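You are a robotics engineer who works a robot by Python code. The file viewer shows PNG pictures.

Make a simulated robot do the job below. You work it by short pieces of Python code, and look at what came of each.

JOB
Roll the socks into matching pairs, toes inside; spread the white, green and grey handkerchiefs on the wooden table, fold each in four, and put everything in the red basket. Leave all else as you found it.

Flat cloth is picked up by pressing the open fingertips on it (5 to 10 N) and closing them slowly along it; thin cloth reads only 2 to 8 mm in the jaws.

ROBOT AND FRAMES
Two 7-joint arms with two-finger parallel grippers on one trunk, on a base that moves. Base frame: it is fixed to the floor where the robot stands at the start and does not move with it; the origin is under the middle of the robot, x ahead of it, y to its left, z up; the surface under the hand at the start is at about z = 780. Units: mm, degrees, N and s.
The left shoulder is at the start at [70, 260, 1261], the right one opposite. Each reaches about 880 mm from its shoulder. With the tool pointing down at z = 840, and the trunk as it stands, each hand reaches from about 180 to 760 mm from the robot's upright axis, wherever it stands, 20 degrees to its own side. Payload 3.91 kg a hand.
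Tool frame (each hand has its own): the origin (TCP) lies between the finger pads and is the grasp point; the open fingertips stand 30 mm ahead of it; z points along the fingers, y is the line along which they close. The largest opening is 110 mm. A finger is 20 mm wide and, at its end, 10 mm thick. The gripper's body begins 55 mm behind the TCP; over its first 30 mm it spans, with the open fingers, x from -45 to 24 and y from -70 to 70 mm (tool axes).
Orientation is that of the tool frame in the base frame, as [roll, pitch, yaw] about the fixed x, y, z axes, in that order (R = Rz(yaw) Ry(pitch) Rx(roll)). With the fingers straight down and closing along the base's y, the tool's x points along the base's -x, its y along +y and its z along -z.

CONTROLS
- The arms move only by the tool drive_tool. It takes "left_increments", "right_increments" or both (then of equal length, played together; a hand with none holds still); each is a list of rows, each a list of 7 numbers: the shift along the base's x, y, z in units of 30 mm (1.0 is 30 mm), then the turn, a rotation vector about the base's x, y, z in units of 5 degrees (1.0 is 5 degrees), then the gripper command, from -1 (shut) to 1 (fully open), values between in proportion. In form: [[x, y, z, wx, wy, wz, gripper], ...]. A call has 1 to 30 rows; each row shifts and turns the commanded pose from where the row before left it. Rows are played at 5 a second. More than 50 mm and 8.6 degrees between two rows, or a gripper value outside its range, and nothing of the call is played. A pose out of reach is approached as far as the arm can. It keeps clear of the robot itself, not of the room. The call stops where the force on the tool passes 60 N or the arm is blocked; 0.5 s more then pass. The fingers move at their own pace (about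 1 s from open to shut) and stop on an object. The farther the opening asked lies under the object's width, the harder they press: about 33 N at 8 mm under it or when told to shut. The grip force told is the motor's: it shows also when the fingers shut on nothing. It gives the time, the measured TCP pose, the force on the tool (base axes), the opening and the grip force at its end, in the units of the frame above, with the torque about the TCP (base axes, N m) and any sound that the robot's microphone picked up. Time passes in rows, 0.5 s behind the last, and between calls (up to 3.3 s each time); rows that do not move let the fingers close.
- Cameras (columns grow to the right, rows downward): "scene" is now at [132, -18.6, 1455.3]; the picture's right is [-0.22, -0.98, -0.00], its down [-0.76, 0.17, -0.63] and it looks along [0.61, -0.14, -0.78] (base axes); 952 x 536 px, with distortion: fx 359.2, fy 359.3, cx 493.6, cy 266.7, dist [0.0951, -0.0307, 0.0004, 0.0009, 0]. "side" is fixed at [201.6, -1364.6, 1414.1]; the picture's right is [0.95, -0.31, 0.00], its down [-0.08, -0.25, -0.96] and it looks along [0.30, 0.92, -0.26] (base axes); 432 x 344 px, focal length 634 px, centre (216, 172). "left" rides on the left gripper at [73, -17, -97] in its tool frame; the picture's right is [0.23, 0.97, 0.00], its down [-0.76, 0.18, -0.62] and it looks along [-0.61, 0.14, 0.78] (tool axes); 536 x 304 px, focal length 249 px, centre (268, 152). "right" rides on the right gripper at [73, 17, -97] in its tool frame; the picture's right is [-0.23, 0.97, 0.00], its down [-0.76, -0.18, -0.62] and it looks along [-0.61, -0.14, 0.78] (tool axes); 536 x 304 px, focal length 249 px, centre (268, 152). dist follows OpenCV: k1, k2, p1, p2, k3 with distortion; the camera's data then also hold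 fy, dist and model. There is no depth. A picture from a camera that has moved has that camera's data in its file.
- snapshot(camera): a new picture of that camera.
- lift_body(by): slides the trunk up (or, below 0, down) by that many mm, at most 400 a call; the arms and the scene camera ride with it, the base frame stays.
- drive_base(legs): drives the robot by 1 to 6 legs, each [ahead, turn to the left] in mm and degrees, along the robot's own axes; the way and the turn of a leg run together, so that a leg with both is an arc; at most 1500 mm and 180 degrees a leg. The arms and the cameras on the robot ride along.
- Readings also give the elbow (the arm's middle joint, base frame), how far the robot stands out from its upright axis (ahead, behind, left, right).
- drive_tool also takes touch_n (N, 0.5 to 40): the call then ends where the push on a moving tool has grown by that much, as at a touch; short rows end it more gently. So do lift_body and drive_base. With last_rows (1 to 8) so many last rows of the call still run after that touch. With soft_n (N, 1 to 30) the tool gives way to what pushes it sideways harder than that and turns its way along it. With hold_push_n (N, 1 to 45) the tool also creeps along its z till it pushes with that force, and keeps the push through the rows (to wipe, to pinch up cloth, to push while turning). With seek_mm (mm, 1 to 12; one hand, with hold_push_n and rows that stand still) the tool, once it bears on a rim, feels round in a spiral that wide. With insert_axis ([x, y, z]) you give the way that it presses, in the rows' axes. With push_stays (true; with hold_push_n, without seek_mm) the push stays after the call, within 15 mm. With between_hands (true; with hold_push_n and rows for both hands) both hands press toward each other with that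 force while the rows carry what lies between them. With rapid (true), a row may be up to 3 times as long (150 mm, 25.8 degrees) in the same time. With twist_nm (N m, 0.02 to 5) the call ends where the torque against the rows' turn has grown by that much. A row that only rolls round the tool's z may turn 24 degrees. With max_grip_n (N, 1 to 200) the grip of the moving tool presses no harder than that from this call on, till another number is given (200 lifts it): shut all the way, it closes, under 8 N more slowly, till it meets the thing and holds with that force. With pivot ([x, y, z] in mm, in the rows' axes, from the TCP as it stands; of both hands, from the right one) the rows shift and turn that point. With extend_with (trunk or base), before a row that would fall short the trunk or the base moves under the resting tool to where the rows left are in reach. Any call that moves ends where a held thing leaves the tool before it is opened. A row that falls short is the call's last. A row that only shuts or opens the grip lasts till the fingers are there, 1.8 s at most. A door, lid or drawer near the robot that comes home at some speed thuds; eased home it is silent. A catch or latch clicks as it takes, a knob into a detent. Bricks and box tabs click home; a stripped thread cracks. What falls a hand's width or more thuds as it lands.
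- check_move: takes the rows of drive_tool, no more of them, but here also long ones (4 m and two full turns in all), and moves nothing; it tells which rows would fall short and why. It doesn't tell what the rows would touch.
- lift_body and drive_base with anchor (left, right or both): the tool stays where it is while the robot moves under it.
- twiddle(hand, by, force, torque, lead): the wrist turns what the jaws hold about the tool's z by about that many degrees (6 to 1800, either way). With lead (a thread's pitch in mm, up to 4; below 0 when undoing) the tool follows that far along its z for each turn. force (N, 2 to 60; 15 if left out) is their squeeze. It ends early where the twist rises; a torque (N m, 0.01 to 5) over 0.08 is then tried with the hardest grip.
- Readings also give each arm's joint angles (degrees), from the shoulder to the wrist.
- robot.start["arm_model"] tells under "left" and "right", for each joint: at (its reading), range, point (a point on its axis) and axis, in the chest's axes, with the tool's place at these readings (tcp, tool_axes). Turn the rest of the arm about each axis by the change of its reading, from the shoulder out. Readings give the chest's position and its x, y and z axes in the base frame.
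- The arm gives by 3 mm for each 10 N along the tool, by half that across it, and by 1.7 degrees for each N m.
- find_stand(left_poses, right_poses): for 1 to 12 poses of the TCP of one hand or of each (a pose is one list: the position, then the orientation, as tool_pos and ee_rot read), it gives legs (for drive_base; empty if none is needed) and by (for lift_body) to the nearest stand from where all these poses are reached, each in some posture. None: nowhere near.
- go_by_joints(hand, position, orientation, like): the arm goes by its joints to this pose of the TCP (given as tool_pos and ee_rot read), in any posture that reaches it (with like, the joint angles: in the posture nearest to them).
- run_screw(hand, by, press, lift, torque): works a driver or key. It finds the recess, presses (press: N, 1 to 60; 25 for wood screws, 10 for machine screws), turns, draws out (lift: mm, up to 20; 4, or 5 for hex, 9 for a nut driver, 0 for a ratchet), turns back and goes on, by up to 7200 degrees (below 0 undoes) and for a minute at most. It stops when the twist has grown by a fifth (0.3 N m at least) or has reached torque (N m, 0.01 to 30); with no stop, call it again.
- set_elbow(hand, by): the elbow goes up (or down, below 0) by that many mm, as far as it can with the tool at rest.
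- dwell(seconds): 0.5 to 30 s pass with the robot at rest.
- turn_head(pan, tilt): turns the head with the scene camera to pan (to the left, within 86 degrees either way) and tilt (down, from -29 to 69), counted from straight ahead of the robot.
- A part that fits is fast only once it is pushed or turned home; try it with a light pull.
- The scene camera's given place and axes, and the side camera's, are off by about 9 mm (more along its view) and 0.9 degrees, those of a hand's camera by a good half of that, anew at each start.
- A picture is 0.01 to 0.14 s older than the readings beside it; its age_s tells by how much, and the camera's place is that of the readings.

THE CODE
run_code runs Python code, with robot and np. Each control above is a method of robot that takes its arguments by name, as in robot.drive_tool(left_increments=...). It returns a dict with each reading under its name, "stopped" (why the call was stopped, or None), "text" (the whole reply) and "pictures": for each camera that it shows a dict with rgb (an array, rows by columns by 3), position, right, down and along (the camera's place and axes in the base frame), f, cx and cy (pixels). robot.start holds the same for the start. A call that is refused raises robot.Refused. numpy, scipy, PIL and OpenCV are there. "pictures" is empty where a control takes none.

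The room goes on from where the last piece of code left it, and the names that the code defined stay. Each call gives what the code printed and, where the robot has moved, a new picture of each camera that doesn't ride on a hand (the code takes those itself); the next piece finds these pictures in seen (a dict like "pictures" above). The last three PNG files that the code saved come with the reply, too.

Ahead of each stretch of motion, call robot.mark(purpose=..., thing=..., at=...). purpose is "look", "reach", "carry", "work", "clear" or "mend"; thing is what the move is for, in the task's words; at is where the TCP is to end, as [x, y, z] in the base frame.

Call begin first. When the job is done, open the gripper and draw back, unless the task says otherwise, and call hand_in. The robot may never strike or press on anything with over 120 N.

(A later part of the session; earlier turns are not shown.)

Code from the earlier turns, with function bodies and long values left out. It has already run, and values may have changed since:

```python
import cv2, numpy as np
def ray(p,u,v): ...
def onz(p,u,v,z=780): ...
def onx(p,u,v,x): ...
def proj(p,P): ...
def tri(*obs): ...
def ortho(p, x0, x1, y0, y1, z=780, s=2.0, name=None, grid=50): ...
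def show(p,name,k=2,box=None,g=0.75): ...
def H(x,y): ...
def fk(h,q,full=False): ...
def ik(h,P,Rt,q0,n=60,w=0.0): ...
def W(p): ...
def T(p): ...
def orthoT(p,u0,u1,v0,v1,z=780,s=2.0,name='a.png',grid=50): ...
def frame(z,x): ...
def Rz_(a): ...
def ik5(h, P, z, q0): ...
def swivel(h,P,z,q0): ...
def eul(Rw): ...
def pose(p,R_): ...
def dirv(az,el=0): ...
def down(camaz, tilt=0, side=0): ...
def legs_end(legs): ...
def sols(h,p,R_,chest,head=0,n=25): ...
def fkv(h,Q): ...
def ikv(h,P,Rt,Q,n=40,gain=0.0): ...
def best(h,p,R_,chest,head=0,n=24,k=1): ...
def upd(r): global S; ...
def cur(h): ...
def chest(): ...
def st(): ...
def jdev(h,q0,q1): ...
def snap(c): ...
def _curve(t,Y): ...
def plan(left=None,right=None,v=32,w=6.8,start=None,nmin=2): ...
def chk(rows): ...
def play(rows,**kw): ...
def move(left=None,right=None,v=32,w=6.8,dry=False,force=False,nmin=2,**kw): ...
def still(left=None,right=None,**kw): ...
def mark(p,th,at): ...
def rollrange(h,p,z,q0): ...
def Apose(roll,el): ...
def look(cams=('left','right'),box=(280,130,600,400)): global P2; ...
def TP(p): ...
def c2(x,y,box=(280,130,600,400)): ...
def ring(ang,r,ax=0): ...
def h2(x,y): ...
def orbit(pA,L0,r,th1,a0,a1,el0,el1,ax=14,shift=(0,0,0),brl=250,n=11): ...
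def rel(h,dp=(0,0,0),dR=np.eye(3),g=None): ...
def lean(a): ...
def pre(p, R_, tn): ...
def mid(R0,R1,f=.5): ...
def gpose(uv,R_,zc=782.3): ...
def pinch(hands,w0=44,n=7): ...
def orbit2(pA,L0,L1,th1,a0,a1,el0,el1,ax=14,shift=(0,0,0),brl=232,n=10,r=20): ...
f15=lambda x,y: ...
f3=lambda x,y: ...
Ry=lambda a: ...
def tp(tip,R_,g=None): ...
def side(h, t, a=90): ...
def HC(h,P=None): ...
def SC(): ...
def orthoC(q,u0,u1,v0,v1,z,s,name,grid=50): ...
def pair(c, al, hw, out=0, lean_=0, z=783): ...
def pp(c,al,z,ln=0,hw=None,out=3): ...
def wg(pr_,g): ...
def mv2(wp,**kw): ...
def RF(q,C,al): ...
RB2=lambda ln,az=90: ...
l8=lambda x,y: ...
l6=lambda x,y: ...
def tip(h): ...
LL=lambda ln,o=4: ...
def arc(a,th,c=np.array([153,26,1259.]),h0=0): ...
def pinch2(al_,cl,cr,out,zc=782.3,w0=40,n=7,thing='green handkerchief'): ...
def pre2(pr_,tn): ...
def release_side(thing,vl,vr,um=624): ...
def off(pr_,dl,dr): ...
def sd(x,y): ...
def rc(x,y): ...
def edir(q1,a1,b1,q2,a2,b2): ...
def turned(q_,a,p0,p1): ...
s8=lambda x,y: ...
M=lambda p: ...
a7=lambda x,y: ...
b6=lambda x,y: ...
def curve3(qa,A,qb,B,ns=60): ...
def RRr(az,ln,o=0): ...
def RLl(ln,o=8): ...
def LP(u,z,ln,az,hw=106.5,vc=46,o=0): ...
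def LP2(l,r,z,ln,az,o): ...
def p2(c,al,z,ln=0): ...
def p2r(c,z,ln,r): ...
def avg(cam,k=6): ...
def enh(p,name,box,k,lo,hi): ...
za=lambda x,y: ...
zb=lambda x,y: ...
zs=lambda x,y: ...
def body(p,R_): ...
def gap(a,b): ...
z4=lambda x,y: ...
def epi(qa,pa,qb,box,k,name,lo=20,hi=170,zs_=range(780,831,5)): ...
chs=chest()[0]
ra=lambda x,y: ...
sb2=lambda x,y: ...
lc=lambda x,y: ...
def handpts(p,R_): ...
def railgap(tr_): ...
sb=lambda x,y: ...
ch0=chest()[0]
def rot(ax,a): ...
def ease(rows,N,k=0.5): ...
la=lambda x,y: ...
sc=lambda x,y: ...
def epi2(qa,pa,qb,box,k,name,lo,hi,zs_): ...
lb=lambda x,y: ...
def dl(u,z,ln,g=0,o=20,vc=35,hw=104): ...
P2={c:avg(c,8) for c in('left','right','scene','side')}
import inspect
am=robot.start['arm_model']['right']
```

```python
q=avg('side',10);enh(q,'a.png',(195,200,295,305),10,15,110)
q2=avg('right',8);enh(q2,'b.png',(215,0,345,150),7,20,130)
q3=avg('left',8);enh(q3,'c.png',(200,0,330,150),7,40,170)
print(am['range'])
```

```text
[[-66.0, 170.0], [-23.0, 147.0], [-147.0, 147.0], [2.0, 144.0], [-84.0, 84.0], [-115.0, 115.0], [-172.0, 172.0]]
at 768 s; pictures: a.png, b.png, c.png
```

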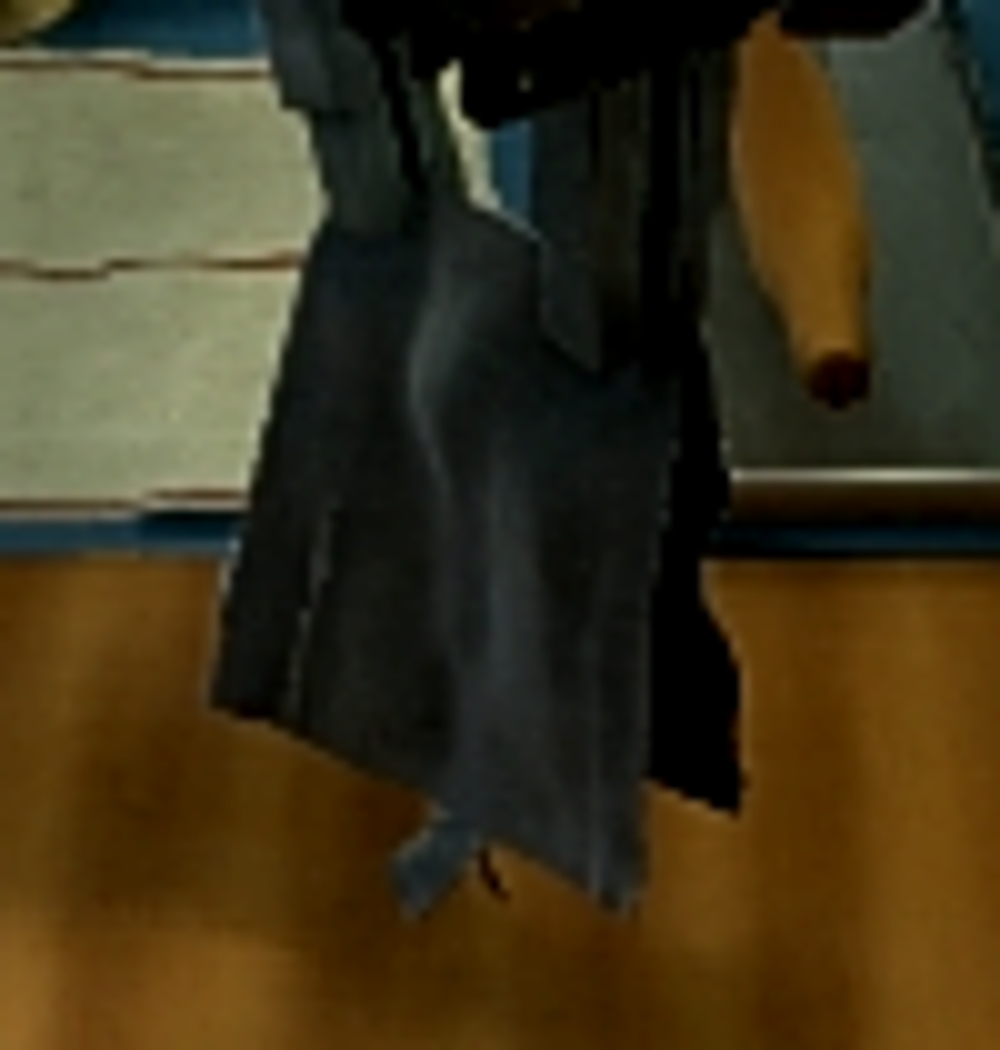

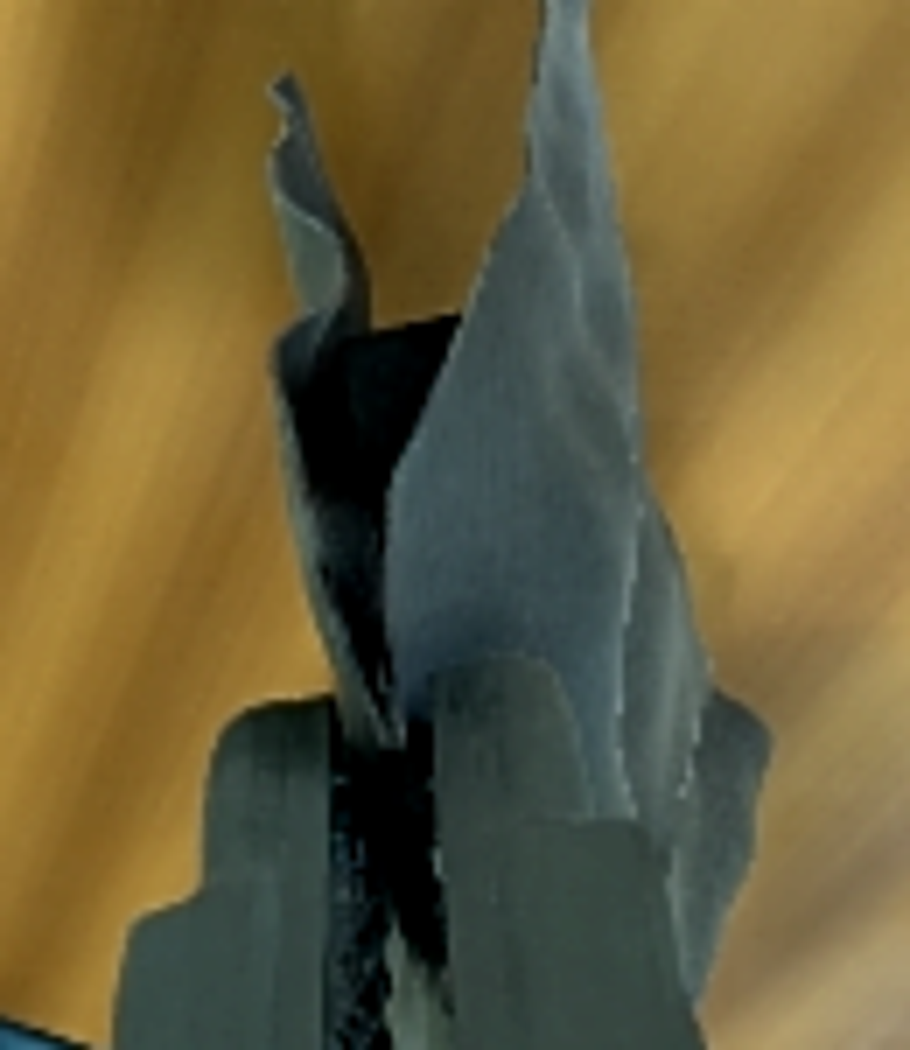

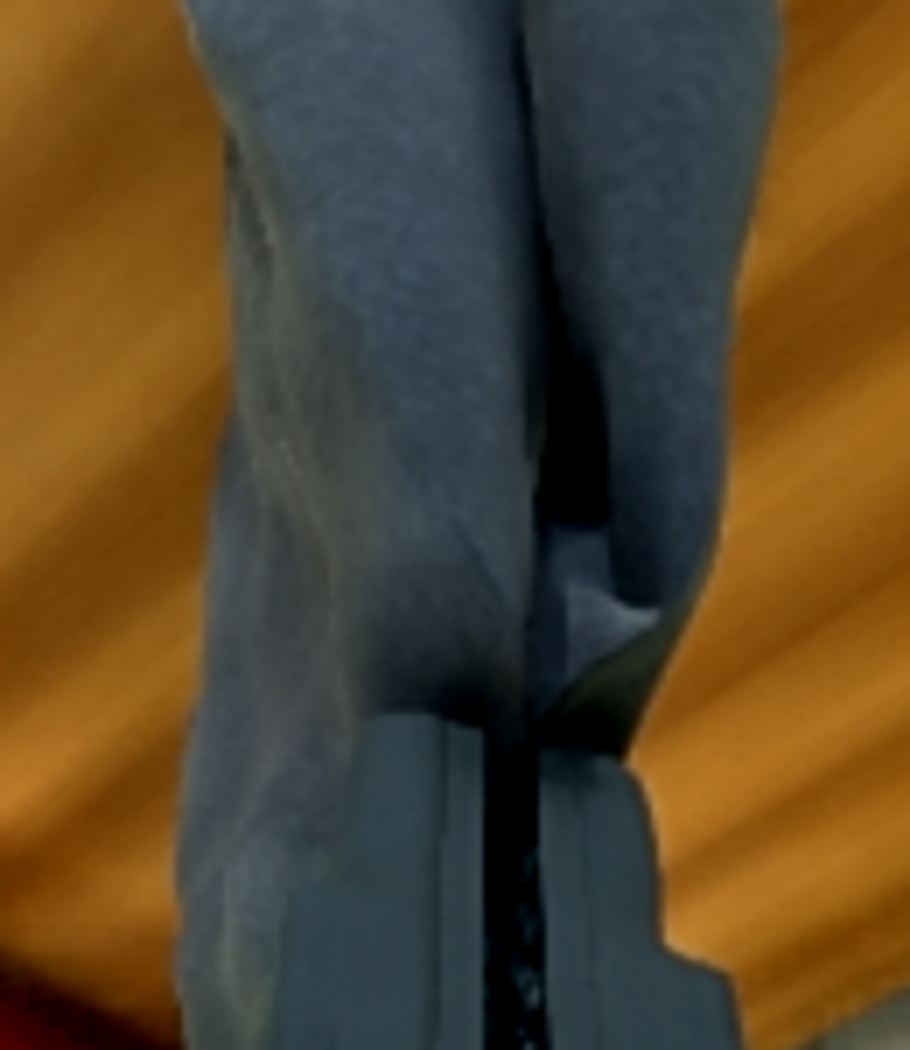

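```python
import linecache
ks=sorted([k for k in linecache.cache if k.startswith('code') and k[4:].isdigit()],key=lambda k:int(k[4:]))
GH='grey handkerchief'
pL,RL_=cur('left');pR,RR=cur('right');tl0,tr0=tip('left'),tip('right')
RH=down(10,-28);LG=down(108,74)
ll=[tp(tl0+[-8,0,45],RL_,0),tp(tl0+[-18,8,72],RL_,22),tp((625,95,1035),mid(RL_,LG,.3),32),tp((640,135,1015),mid(RL_,LG,.7),35),tp((650,145,1000),LG,35)]
rr=[tp(tr0+[-9,1.5,45],RR,0),tp(tr0+[-20,0,80],RR,0),tp((668,-28,1075),mid(RR,RH,.3),0),tp((655,-20,1100),mid(RR,RH,.7),0),tp((650,-15,1110),RH,0)]
rows,trk=move(left=ll,right=rr,v=24,w=7,dry=True)
print([gap((a,b),(c,d)) for a,b,c,d in zip(trk['left'][0],trk['left'][1],trk['right'][0],trk['right'][1])],railgap(trk['right']))
```

```text
rows 14 every row is in reach
[np.float64(27.0), np.float64(26.1), np.float64(25.2), np.float64(29.6), np.float64(37.7), np.float64(54.2), np.float64(72.7), np.float64(85.4), np.float64(96.4), np.float64(108.0), np.float64(120.0), np.float64(131.7), np.float64(147.6), np.float64(166.0), np.float64(178.1)] 68.4
at 768 s; pictures: scene, side
```

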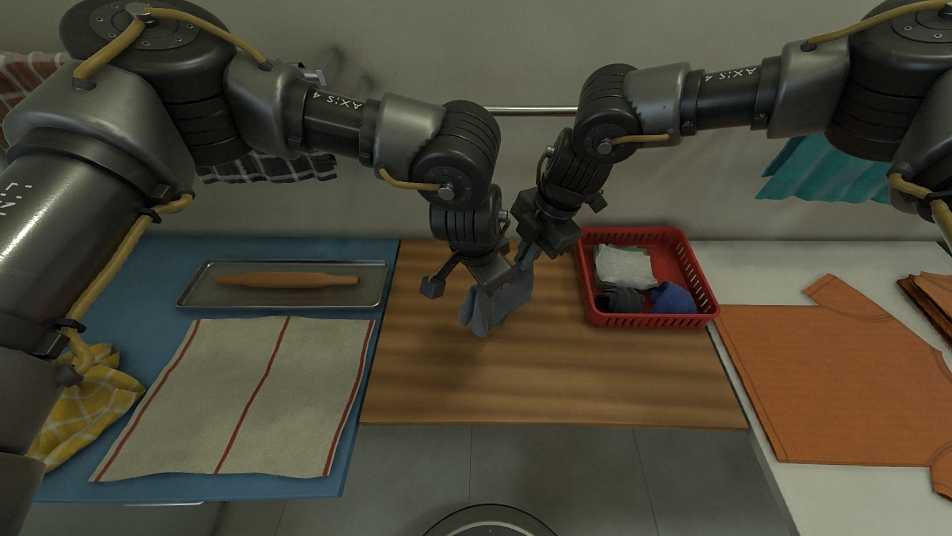

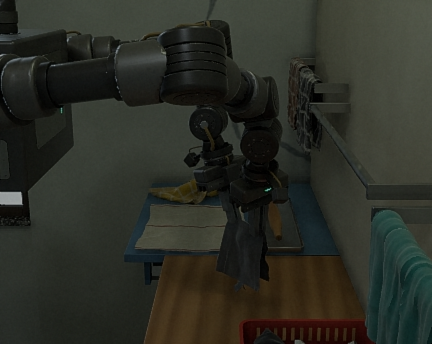

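```python
mark('mend',GH,rr[-1][0])
play(rows);upd(robot.dwell(seconds=0.6));st();look(('left','right'),box=(400,130,680,400))
```

```text
> left joints allow a turn about the tool's z of: [240.0, -110.0]
  > right joints allow a turn about the tool's z of: [150.0, -190.0]
t 771.4 stopped None chest [ 153.   26. 1257.] 0.2
  left [ 640.3  173.8 1007.3] z [ 0.3  -0.92 -0.27] x [-0.08  0.26 -0.96] F [-0.2 -0.4  0.6] open 33.5 grip 0.0 q [66, 58, -94, 117, -4, 9, 63] elb [ 423.  593. 1162.]
  right [ 636.5  -18.2 1136.6] z [ 0.46  0.08 -0.88] x [0.87 0.15 0.47] F [-0.2 -0.7 -0.1] open 6.5 grip 21.1 q [129, 6, -112, 122, -62, -3, 15] elb [ 526. -243. 1487.]
at 772 s; pictures: scene, side, a.png, b.png, c.png
```

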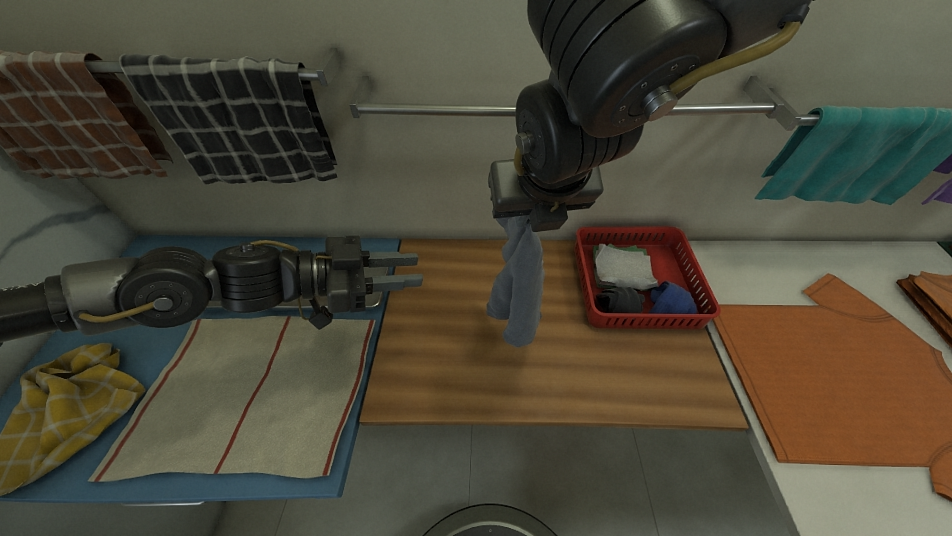

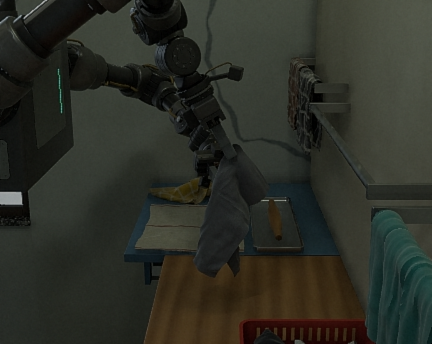

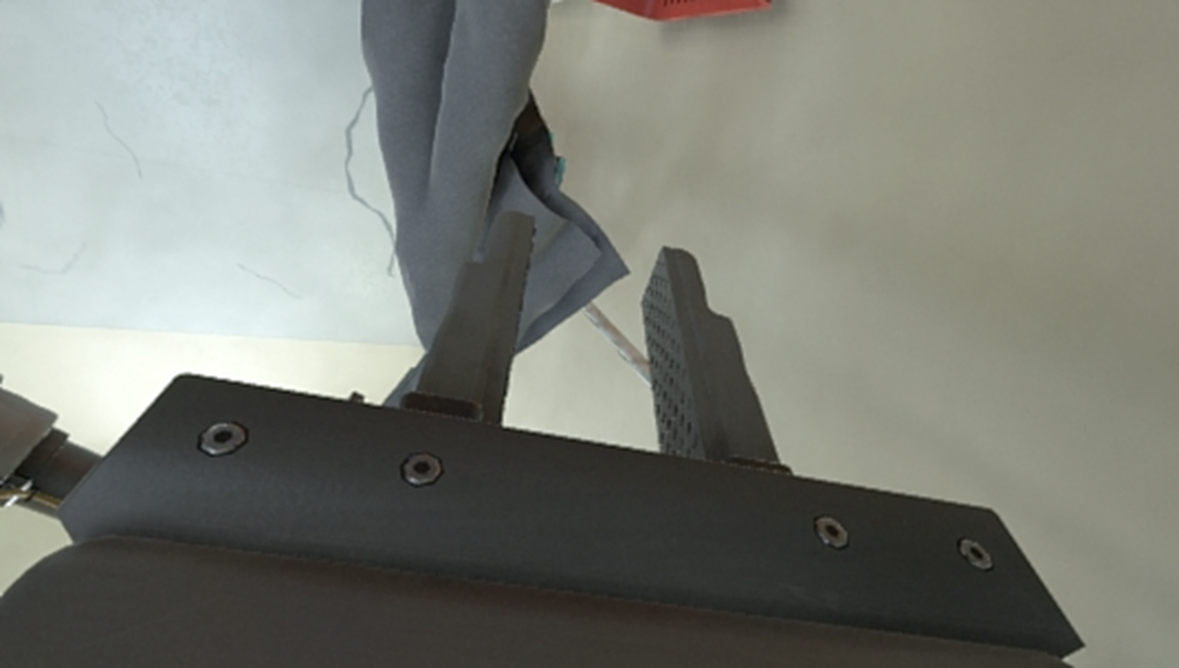

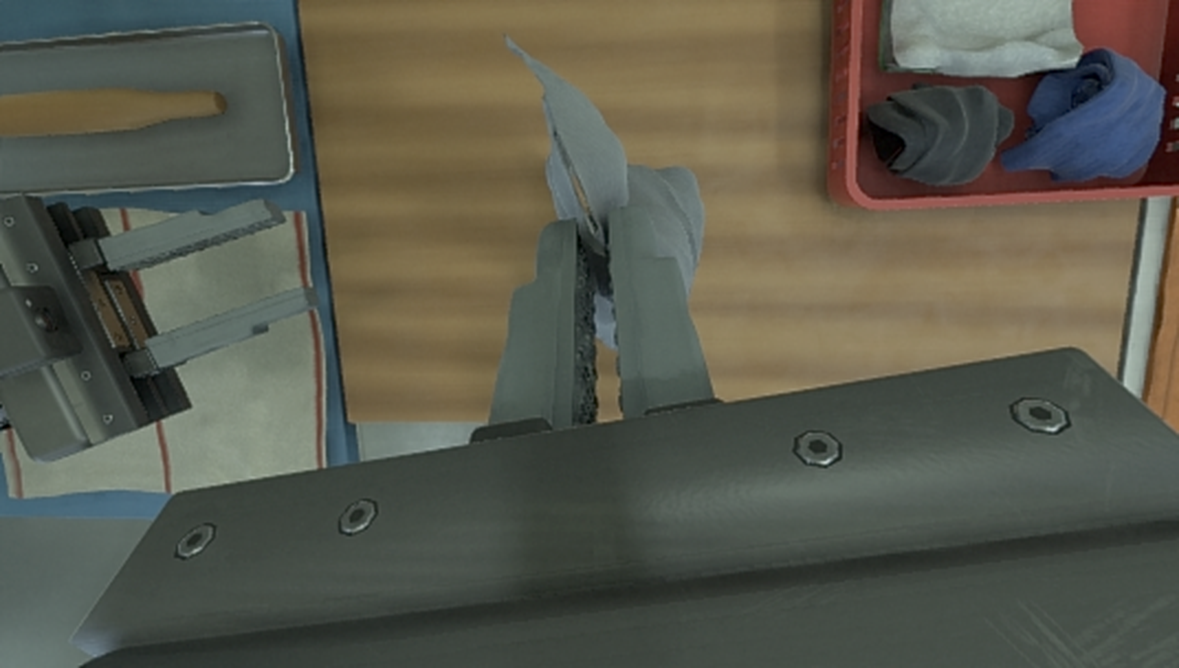

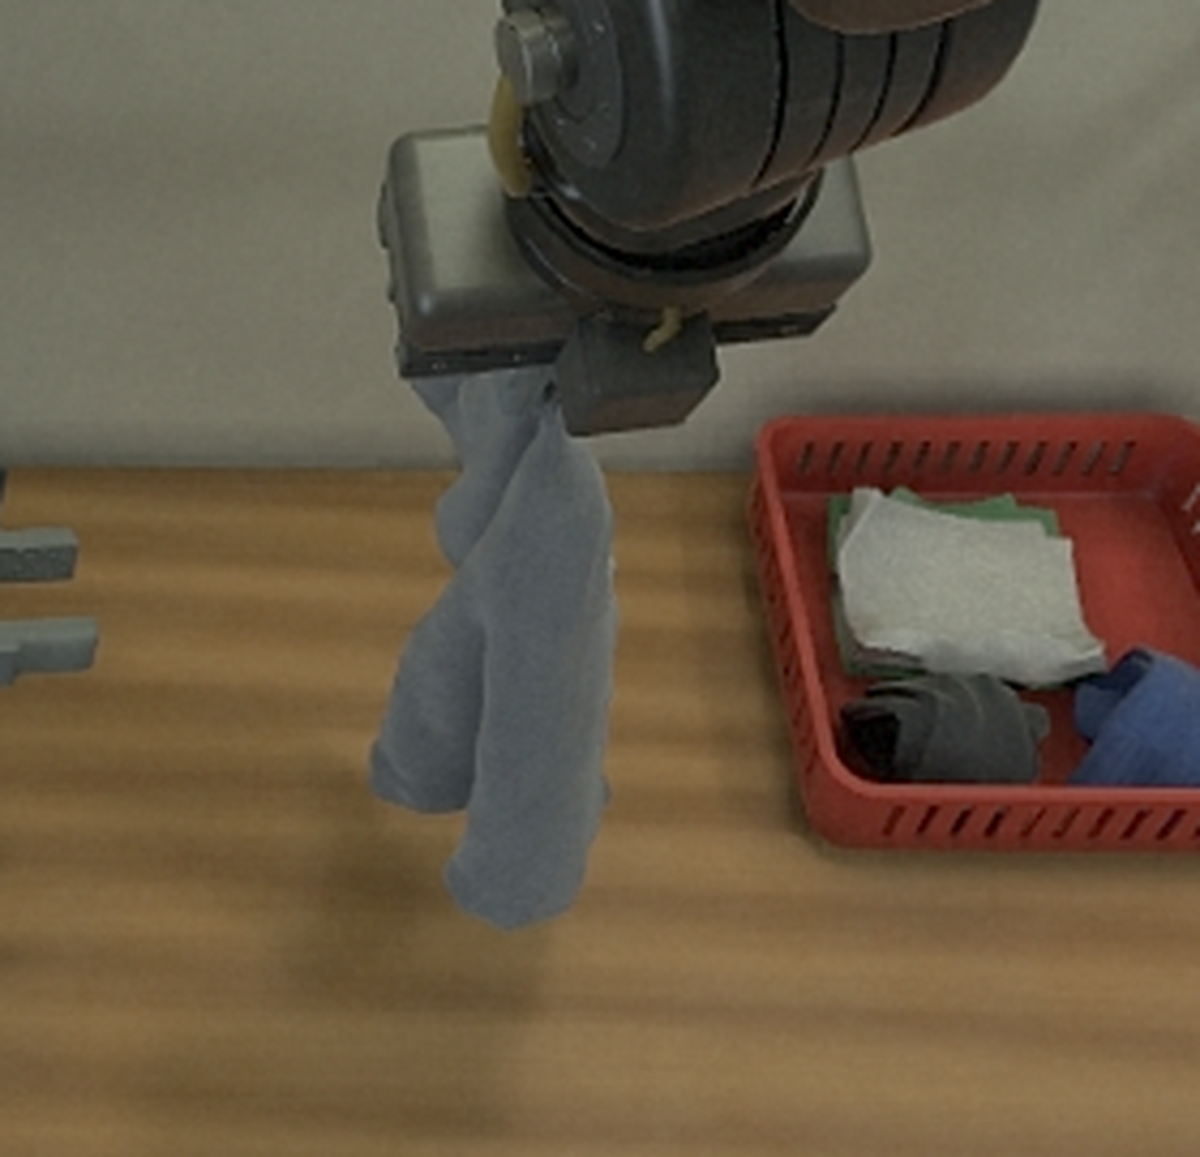

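```python
P2={c:avg(c,6) for c in('left','right','scene','side')}
enh(P2['left'],'a.png',(190,30,310,170),7.5,30,200)
enh(P2['right'],'b.png',(210,5,330,135),8,40,190)
enh(P2['side'],'c.png',(180,130,290,290),7,10,110)
```

```text
at 773 s; pictures: a.png, b.png, c.png
```

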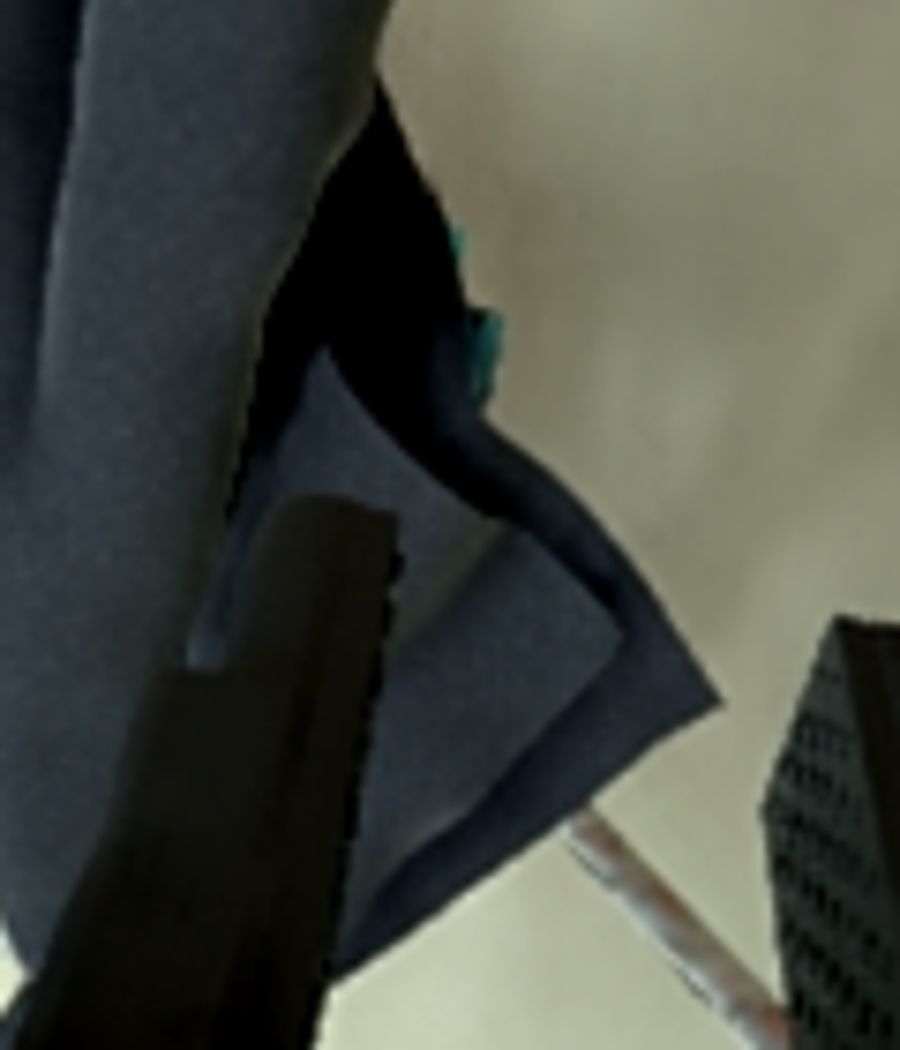

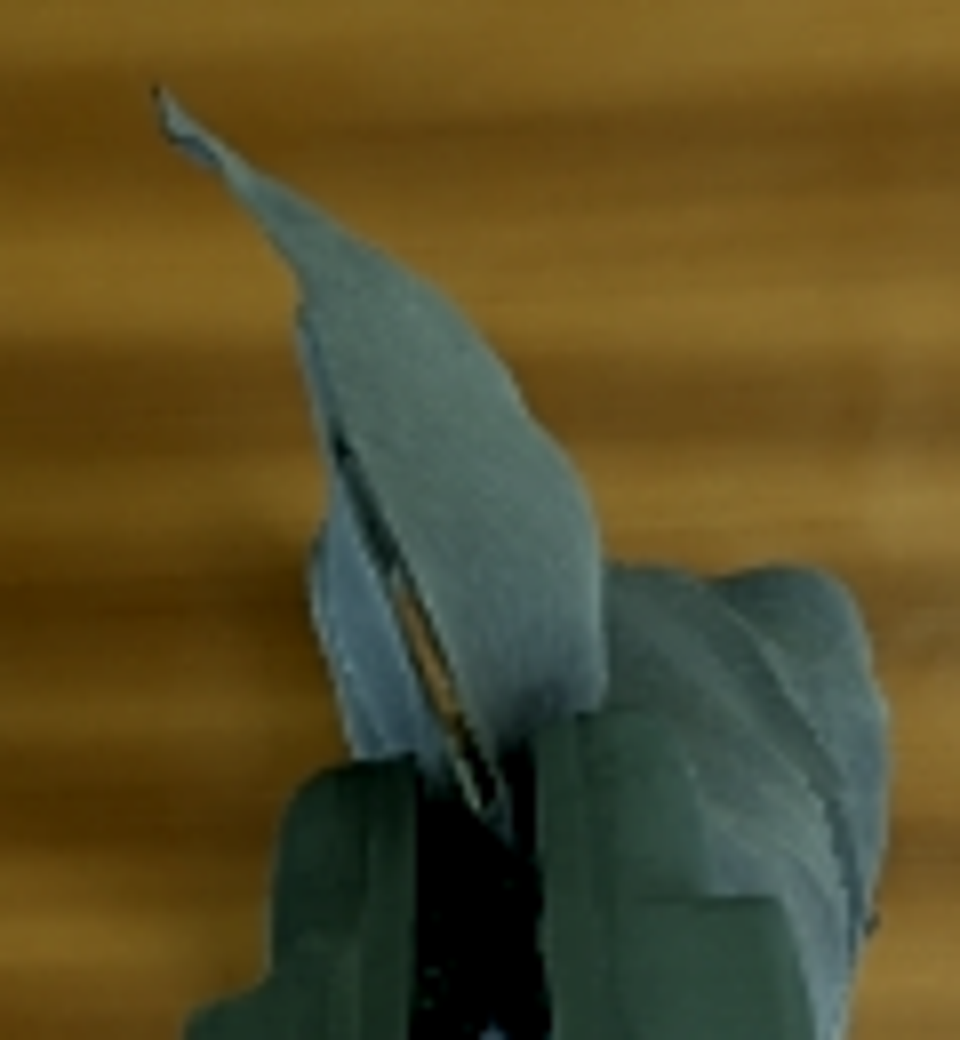

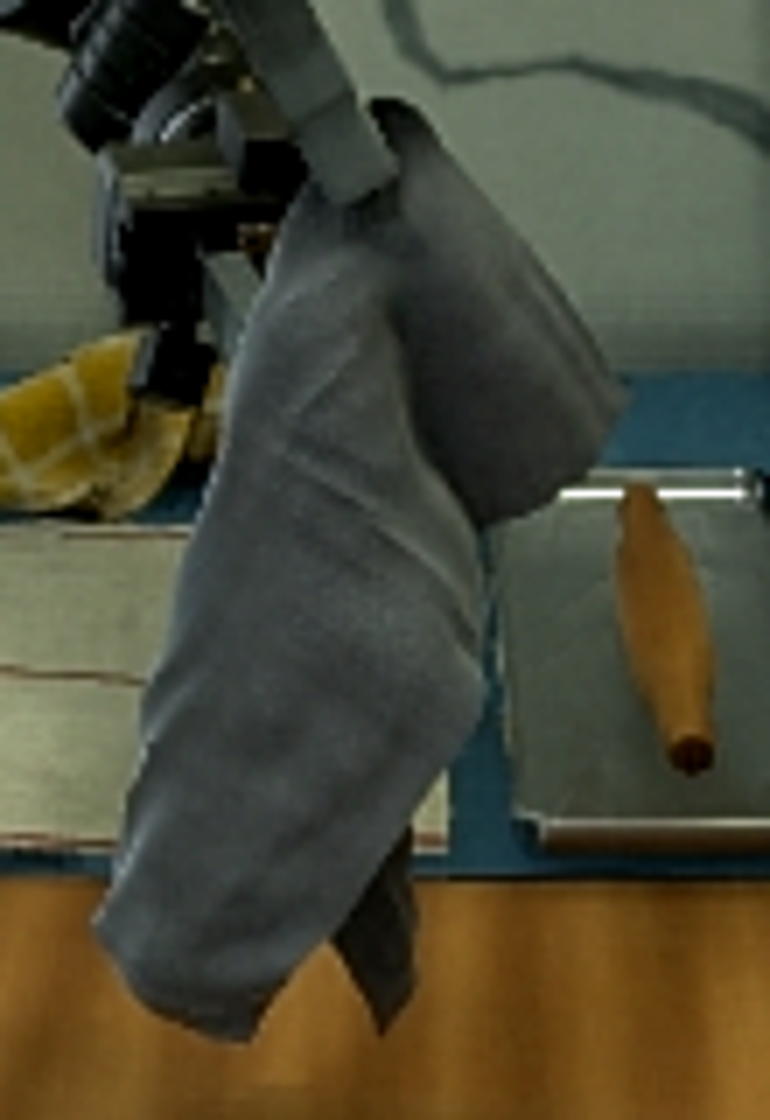

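```python
ql,qr,qs=HC('left'),HC('right'),TP(P2['side']);t1=tip('right');print(t1)
ea=lambda x,y:(190+(x+.5)/7.5-.5,30+(y+.5)/7.5-.5)
eb=lambda x,y:(210+(x+.5)/8-.5,5+(y+.5)/8-.5)
ec=lambda x,y:(180+(x+.5)/7-.5+.4,130+(y+.5)/7-.5+3)
Ko,er=tri((ql,*ea(722,703)),(qr,*eb(160,88)));print('outer',Ko.round(1),er,np.linalg.norm(Ko-t1))
print(tri((qs,*ec(630,385)),(qr,*eb(160,88))))
o,r=ray(ql,*ea(622,633))
for t in range(250,330,10):
    X=o+r*t;print(t,X.round(),round(np.linalg.norm(X-t1)),((proj(qr,X)[0]-[210,5]+.5)*8).round())
print('bottom',tri((qs,*ec(250,1042)),(SC(),*c2(605,795,(400,130,680,400)))))
```

```text
[ 650.31270388  -15.7561458  1110.08707148]
outer [ 726.1   27.2 1035.3] [0.8, 0.8] 114.84972578729771
(array([ 725.88436712,   25.70987569, 1040.18179951]), [2.0, 2.0])
250 [ 693.   56. 1019.] 124 [-35. 453.]
260 [ 698.   48. 1021.] 119 [ 29. 407.]
270 [ 702.   39. 1024.] 115 [ 95. 360.]
280 [ 706.   30. 1026.] 111 [164. 311.]
290 [ 710.   21. 1028.] 108 [235. 260.]
300 [ 714.   13. 1030.] 106 [308. 207.]
310 [ 719.    4. 1033.] 105 [385. 152.]
320 [ 723.   -5. 1035.] 105 [464.  95.]
bottom (array([628.32274726, -64.25728934, 879.25580835]), [10.5, 10.5])
at 773 s; pictures: none, as the robot has not moved
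```

```python
ROT=58;pR,RR=cur('right');t2=t1+[0,-15,0]
M=lambda p:Rz_(ROT)@(np.array(p,float)-t1)+t2
Ki=np.array([712,17,1029.]);print(M(Ko).round(),M(Ki).round())
LG=down(104,78);so=M(Ki)-58*LG[:,2]+[0,0,-3]
print(so)
rr=[tp((t1+t2)/2,Rz_(ROT/2)@RR,0),tp(t2,Rz_(ROT)@RR,0)]
ll=[tp((tip('left')+so)/2+[0,6,0],mid(cur('left')[1],LG),38),tp(so,LG,40)]
# reach of the later lay
def xl(u,z,ln,g=0,ol=24,orr=45,vc=0,hw=48):return tp((u,vc+hw,z),Ry(-ln)@down(90,ol),g),tp((u,vc-hw,z),Ry(-ln)@down(90,-orr),g)
for a in[(700,1070,20),(800,1035,38),(735,985,34),(614,864,22),(552,799,12)]:
    A,B=xl(*a);print(a,best('left',A[0],A[1],ch0),best('right',B[0],B[1],ch0),gap(A,B),handpts(*B[:2])[:,2].min().round(),railgap(([B[0]],[B[1]],0)),railgap(([A[0]],[A[1]],0)))
rows,trk=move(left=ll,right=rr,v=16,w=5,dry=True)
```

```text
[ 654.   56. 1035.] [ 655.   39. 1029.]
[ 641.49835471   93.96312224 1038.05887807]
(700, 1070, 20) (32, [111, 21, -107, 111, -50, -5, 88]) (30, [90, 43, -87, 113, -44, 1, -117]) 133.9 1057.0 91.3 94.1
(800, 1035, 38) (38, [97, 21, -102, 100, -46, -24, 64]) (33, [89, 38, -102, 99, -22, -3, -138]) 133.9 1014.0 39.0 39.1
(735, 985, 34) (33, [91, 23, -100, 110, -50, -32, 70]) (33, [82, 42, -99, 109, -23, -11, -139]) 133.9 968.0 115.1 115.2
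(614, 864, 22) (26, [74, 23, -101, 118, -52, -41, 75]) (27, [58, 45, -91, 116, -25, -19, -144]) 133.9 850.0 261.6 254.2
(552, 799, 12) (28, [67, 22, -104, 116, -48, -38, 74]) (29, [55, 44, -99, 114, -20, -16, -142]) 133.9 788.0 320.5 308.4
rows 12 every row is in reach
at 773 s; pictures: scene, side
```

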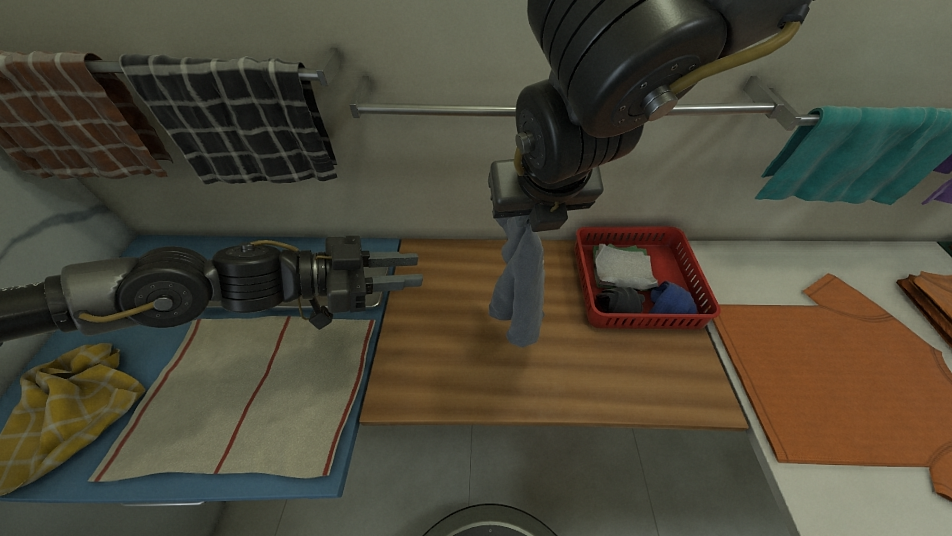

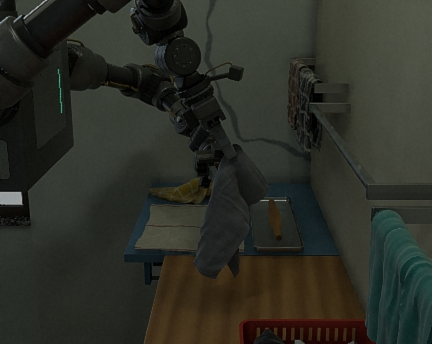

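```python
mark('mend',GH,ll[-1][0])
play(rows);upd(robot.dwell(seconds=0.5));st();look(('left','right'),box=(420,150,620,360))
```

```text
> left joints allow a turn about the tool's z of: [240.0, -100.0]
  > right joints allow a turn about the tool's z of: [230.0, -110.0]
t 776.5 stopped None chest [ 153.   26. 1258.] 0.2
  left [ 634.9  121.7 1044.4] z [ 0.24 -0.95 -0.21] x [-0.06  0.2  -0.98] F [-0.1 -0.1  0.7] open 39.4 grip 0.1 q [68, 53, -93, 119, -4, 6, 67] elb [ 454.  570. 1162.]
  right [ 645.2  -44.1 1136.3] z [ 0.18  0.44 -0.88] x [0.33 0.82 0.47] F [-0.2 -0.7 -0.5] open 2.5 grip 8.4 q [121, 27, -112, 119, -45, 8, -61] elb [ 530. -380. 1428.]
at 777 s; pictures: scene, side, a.png, b.png, c.png
```

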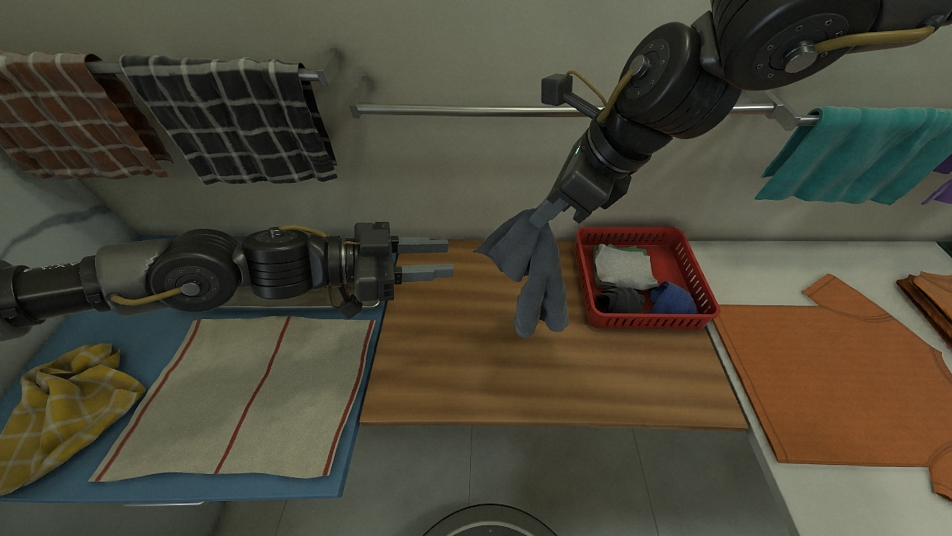

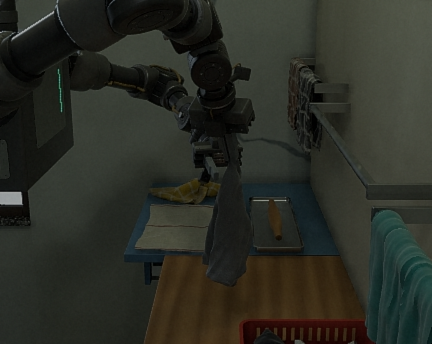

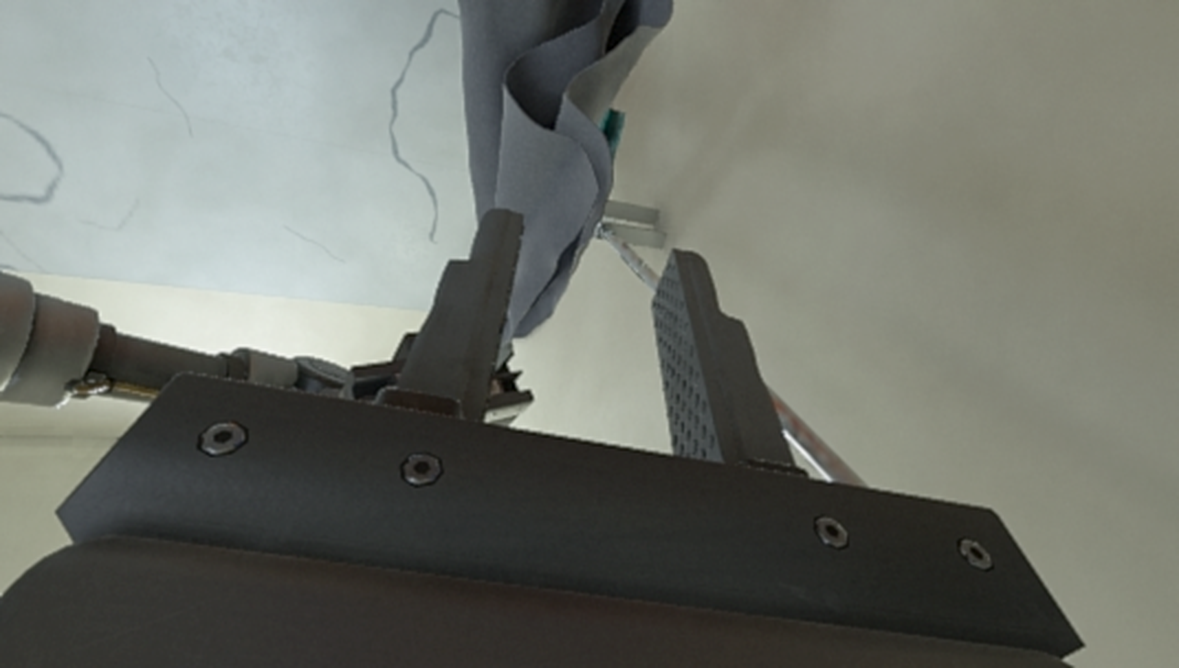

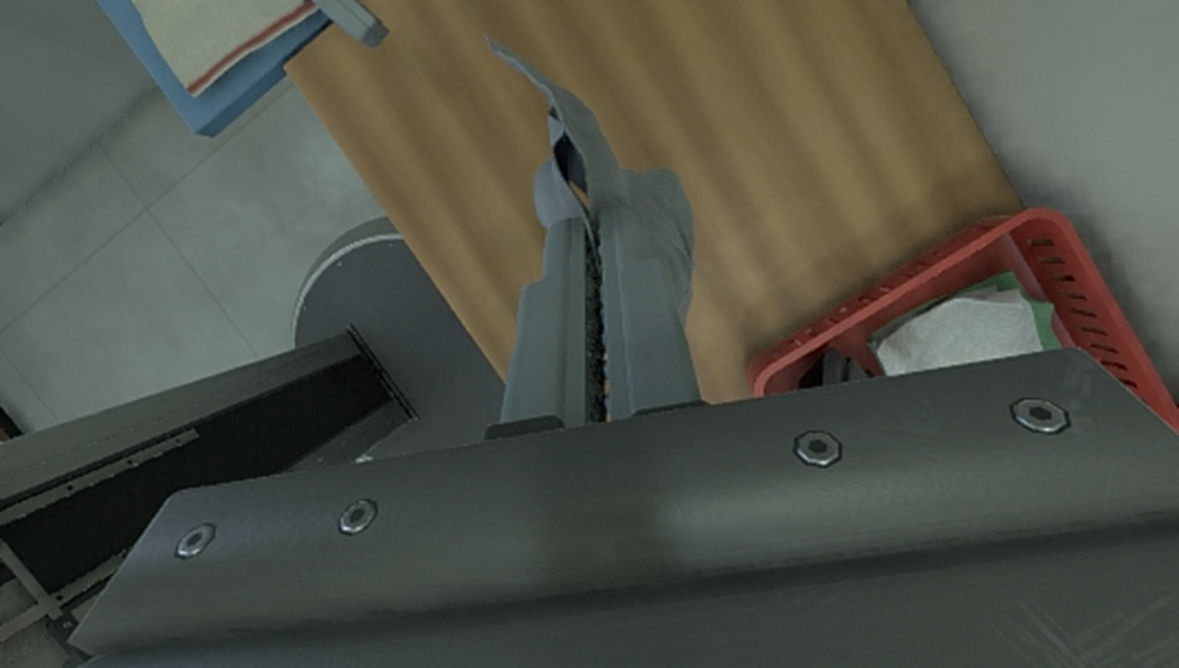

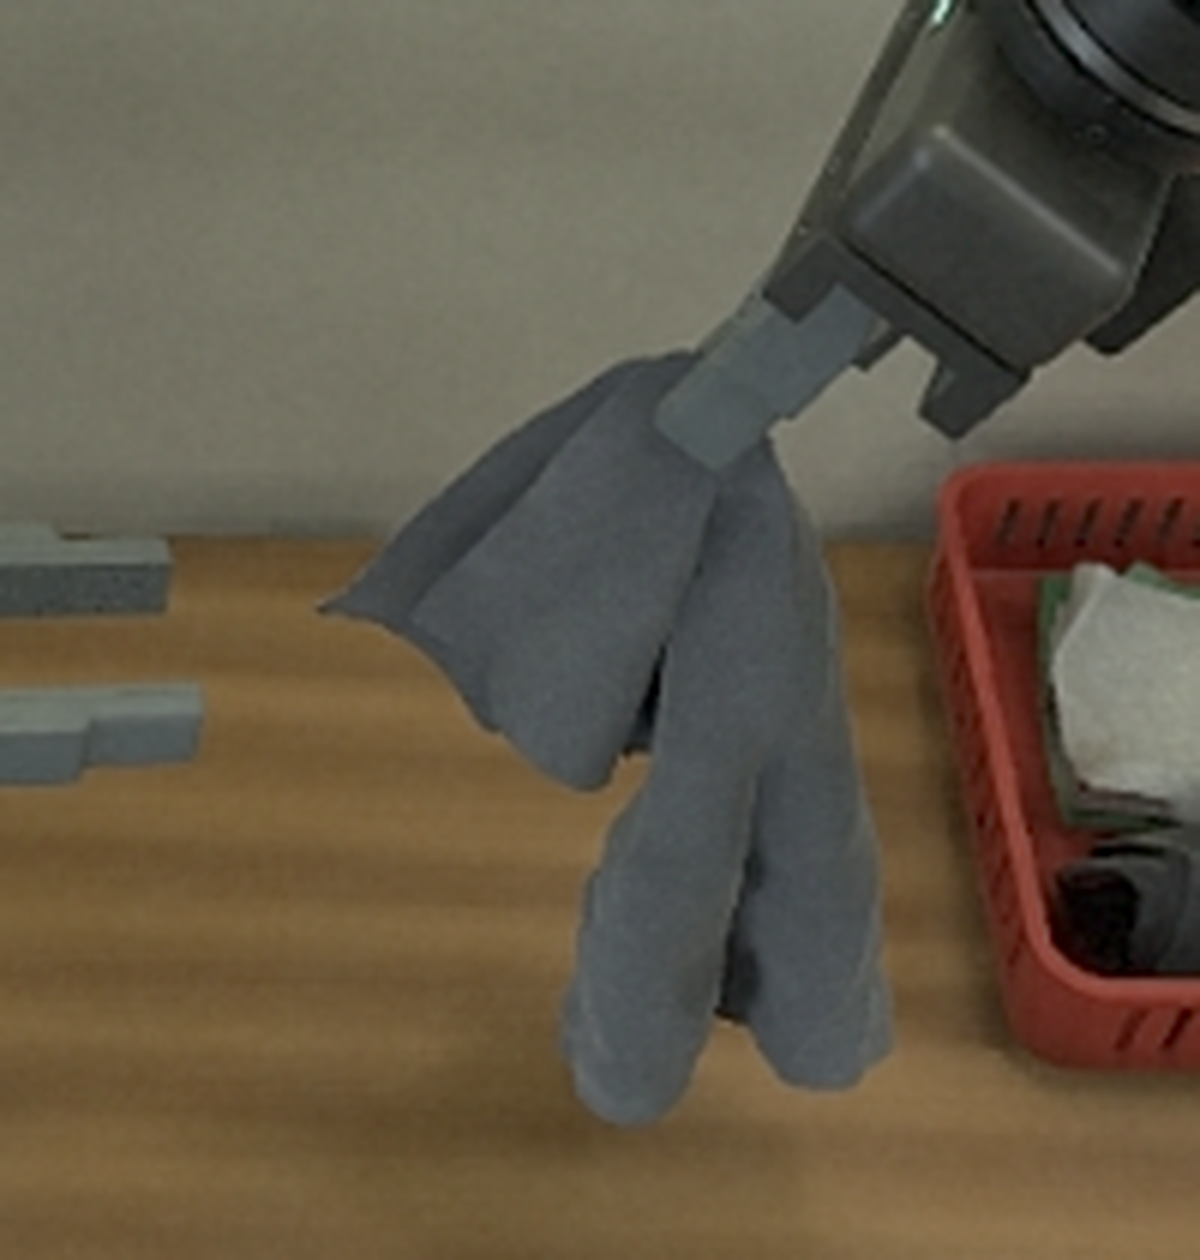

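```python
P2={c:avg(c,5) for c in('left','right','scene','side')}
ql,qr,sc=HC('left'),HC('right'),SC();t1=tip('right');bx=(420,150,620,360);print(t1)
Ko,er=tri((sc,*c2(320,607,bx)),(qr,*h2(487,36)));print('outer',Ko.round(1),er,np.linalg.norm(Ko-t1),(proj(ql,Ko)+.5)*2.2)
o,r=ray(sc,*c2(410,620,bx))
for t in range(590,680,10):
    X=o+r*t;print(t,X.round(),round(np.linalg.norm(X-t1)),((proj(ql,X)[0]+.5)*2.2).round(),((proj(qr,X)[0]+.5)*2.2).round())
enh(P2['left'],'a.png',(200,0,320,160),6.6,30,200)
enh(P2['right'],'b.png',(210,5,330,135),8,40,190)
st()
```

```text
[ 650.57764902  -31.00862243 1109.83623433]
outer [ 648.9   55.  1048.6] [0.2, 0.2] 105.58138783493679 [[572.35098086 252.63290882]]
590 [ 681.   34. 1007.] 125 [665. 134.] [604.  66.]
600 [ 687.   34. 1000.] 133 [687. 116.] [617.  61.]
610 [694.  34. 992.] 141 [710.  98.] [630.  57.]
620 [700.  34. 985.] 150 [733.  79.] [643.  52.]
630 [707.  34. 977.] 158 [756.  61.] [655.  48.]
640 [714.  35. 969.] 167 [779.  42.] [666.  44.]
650 [720.  35. 962.] 176 [803.  23.] [676.  41.]
660 [727.  35. 954.] 185 [827.   3.] [687.  37.]
670 [733.  35. 947.] 194 [851. -16.] [696.  34.]
t 776.5 stopped None chest [ 153.   26. 1258.] 0.2
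  left [ 634.9  121.7 1044.4] z [ 0.24 -0.95 -0.21] x [-0.06  0.2  -0.98] F [-0.1 -0.1  0.7] open 39.4 grip 0.1 q [68, 53, -93, 119, -4, 6, 67] elb [ 454.  570. 1162.]
  right [ 645.2  -44.1 1136.3] z [ 0.18  0.44 -0.88] x [0.33 0.82 0.47] F [-0.2 -0.7 -0.5] open 2.5 grip 8.4 q [121, 27, -112, 119, -45, 8, -61] elb [ 530. -380. 1428.]
at 777 s; pictures: a.png, b.png
```

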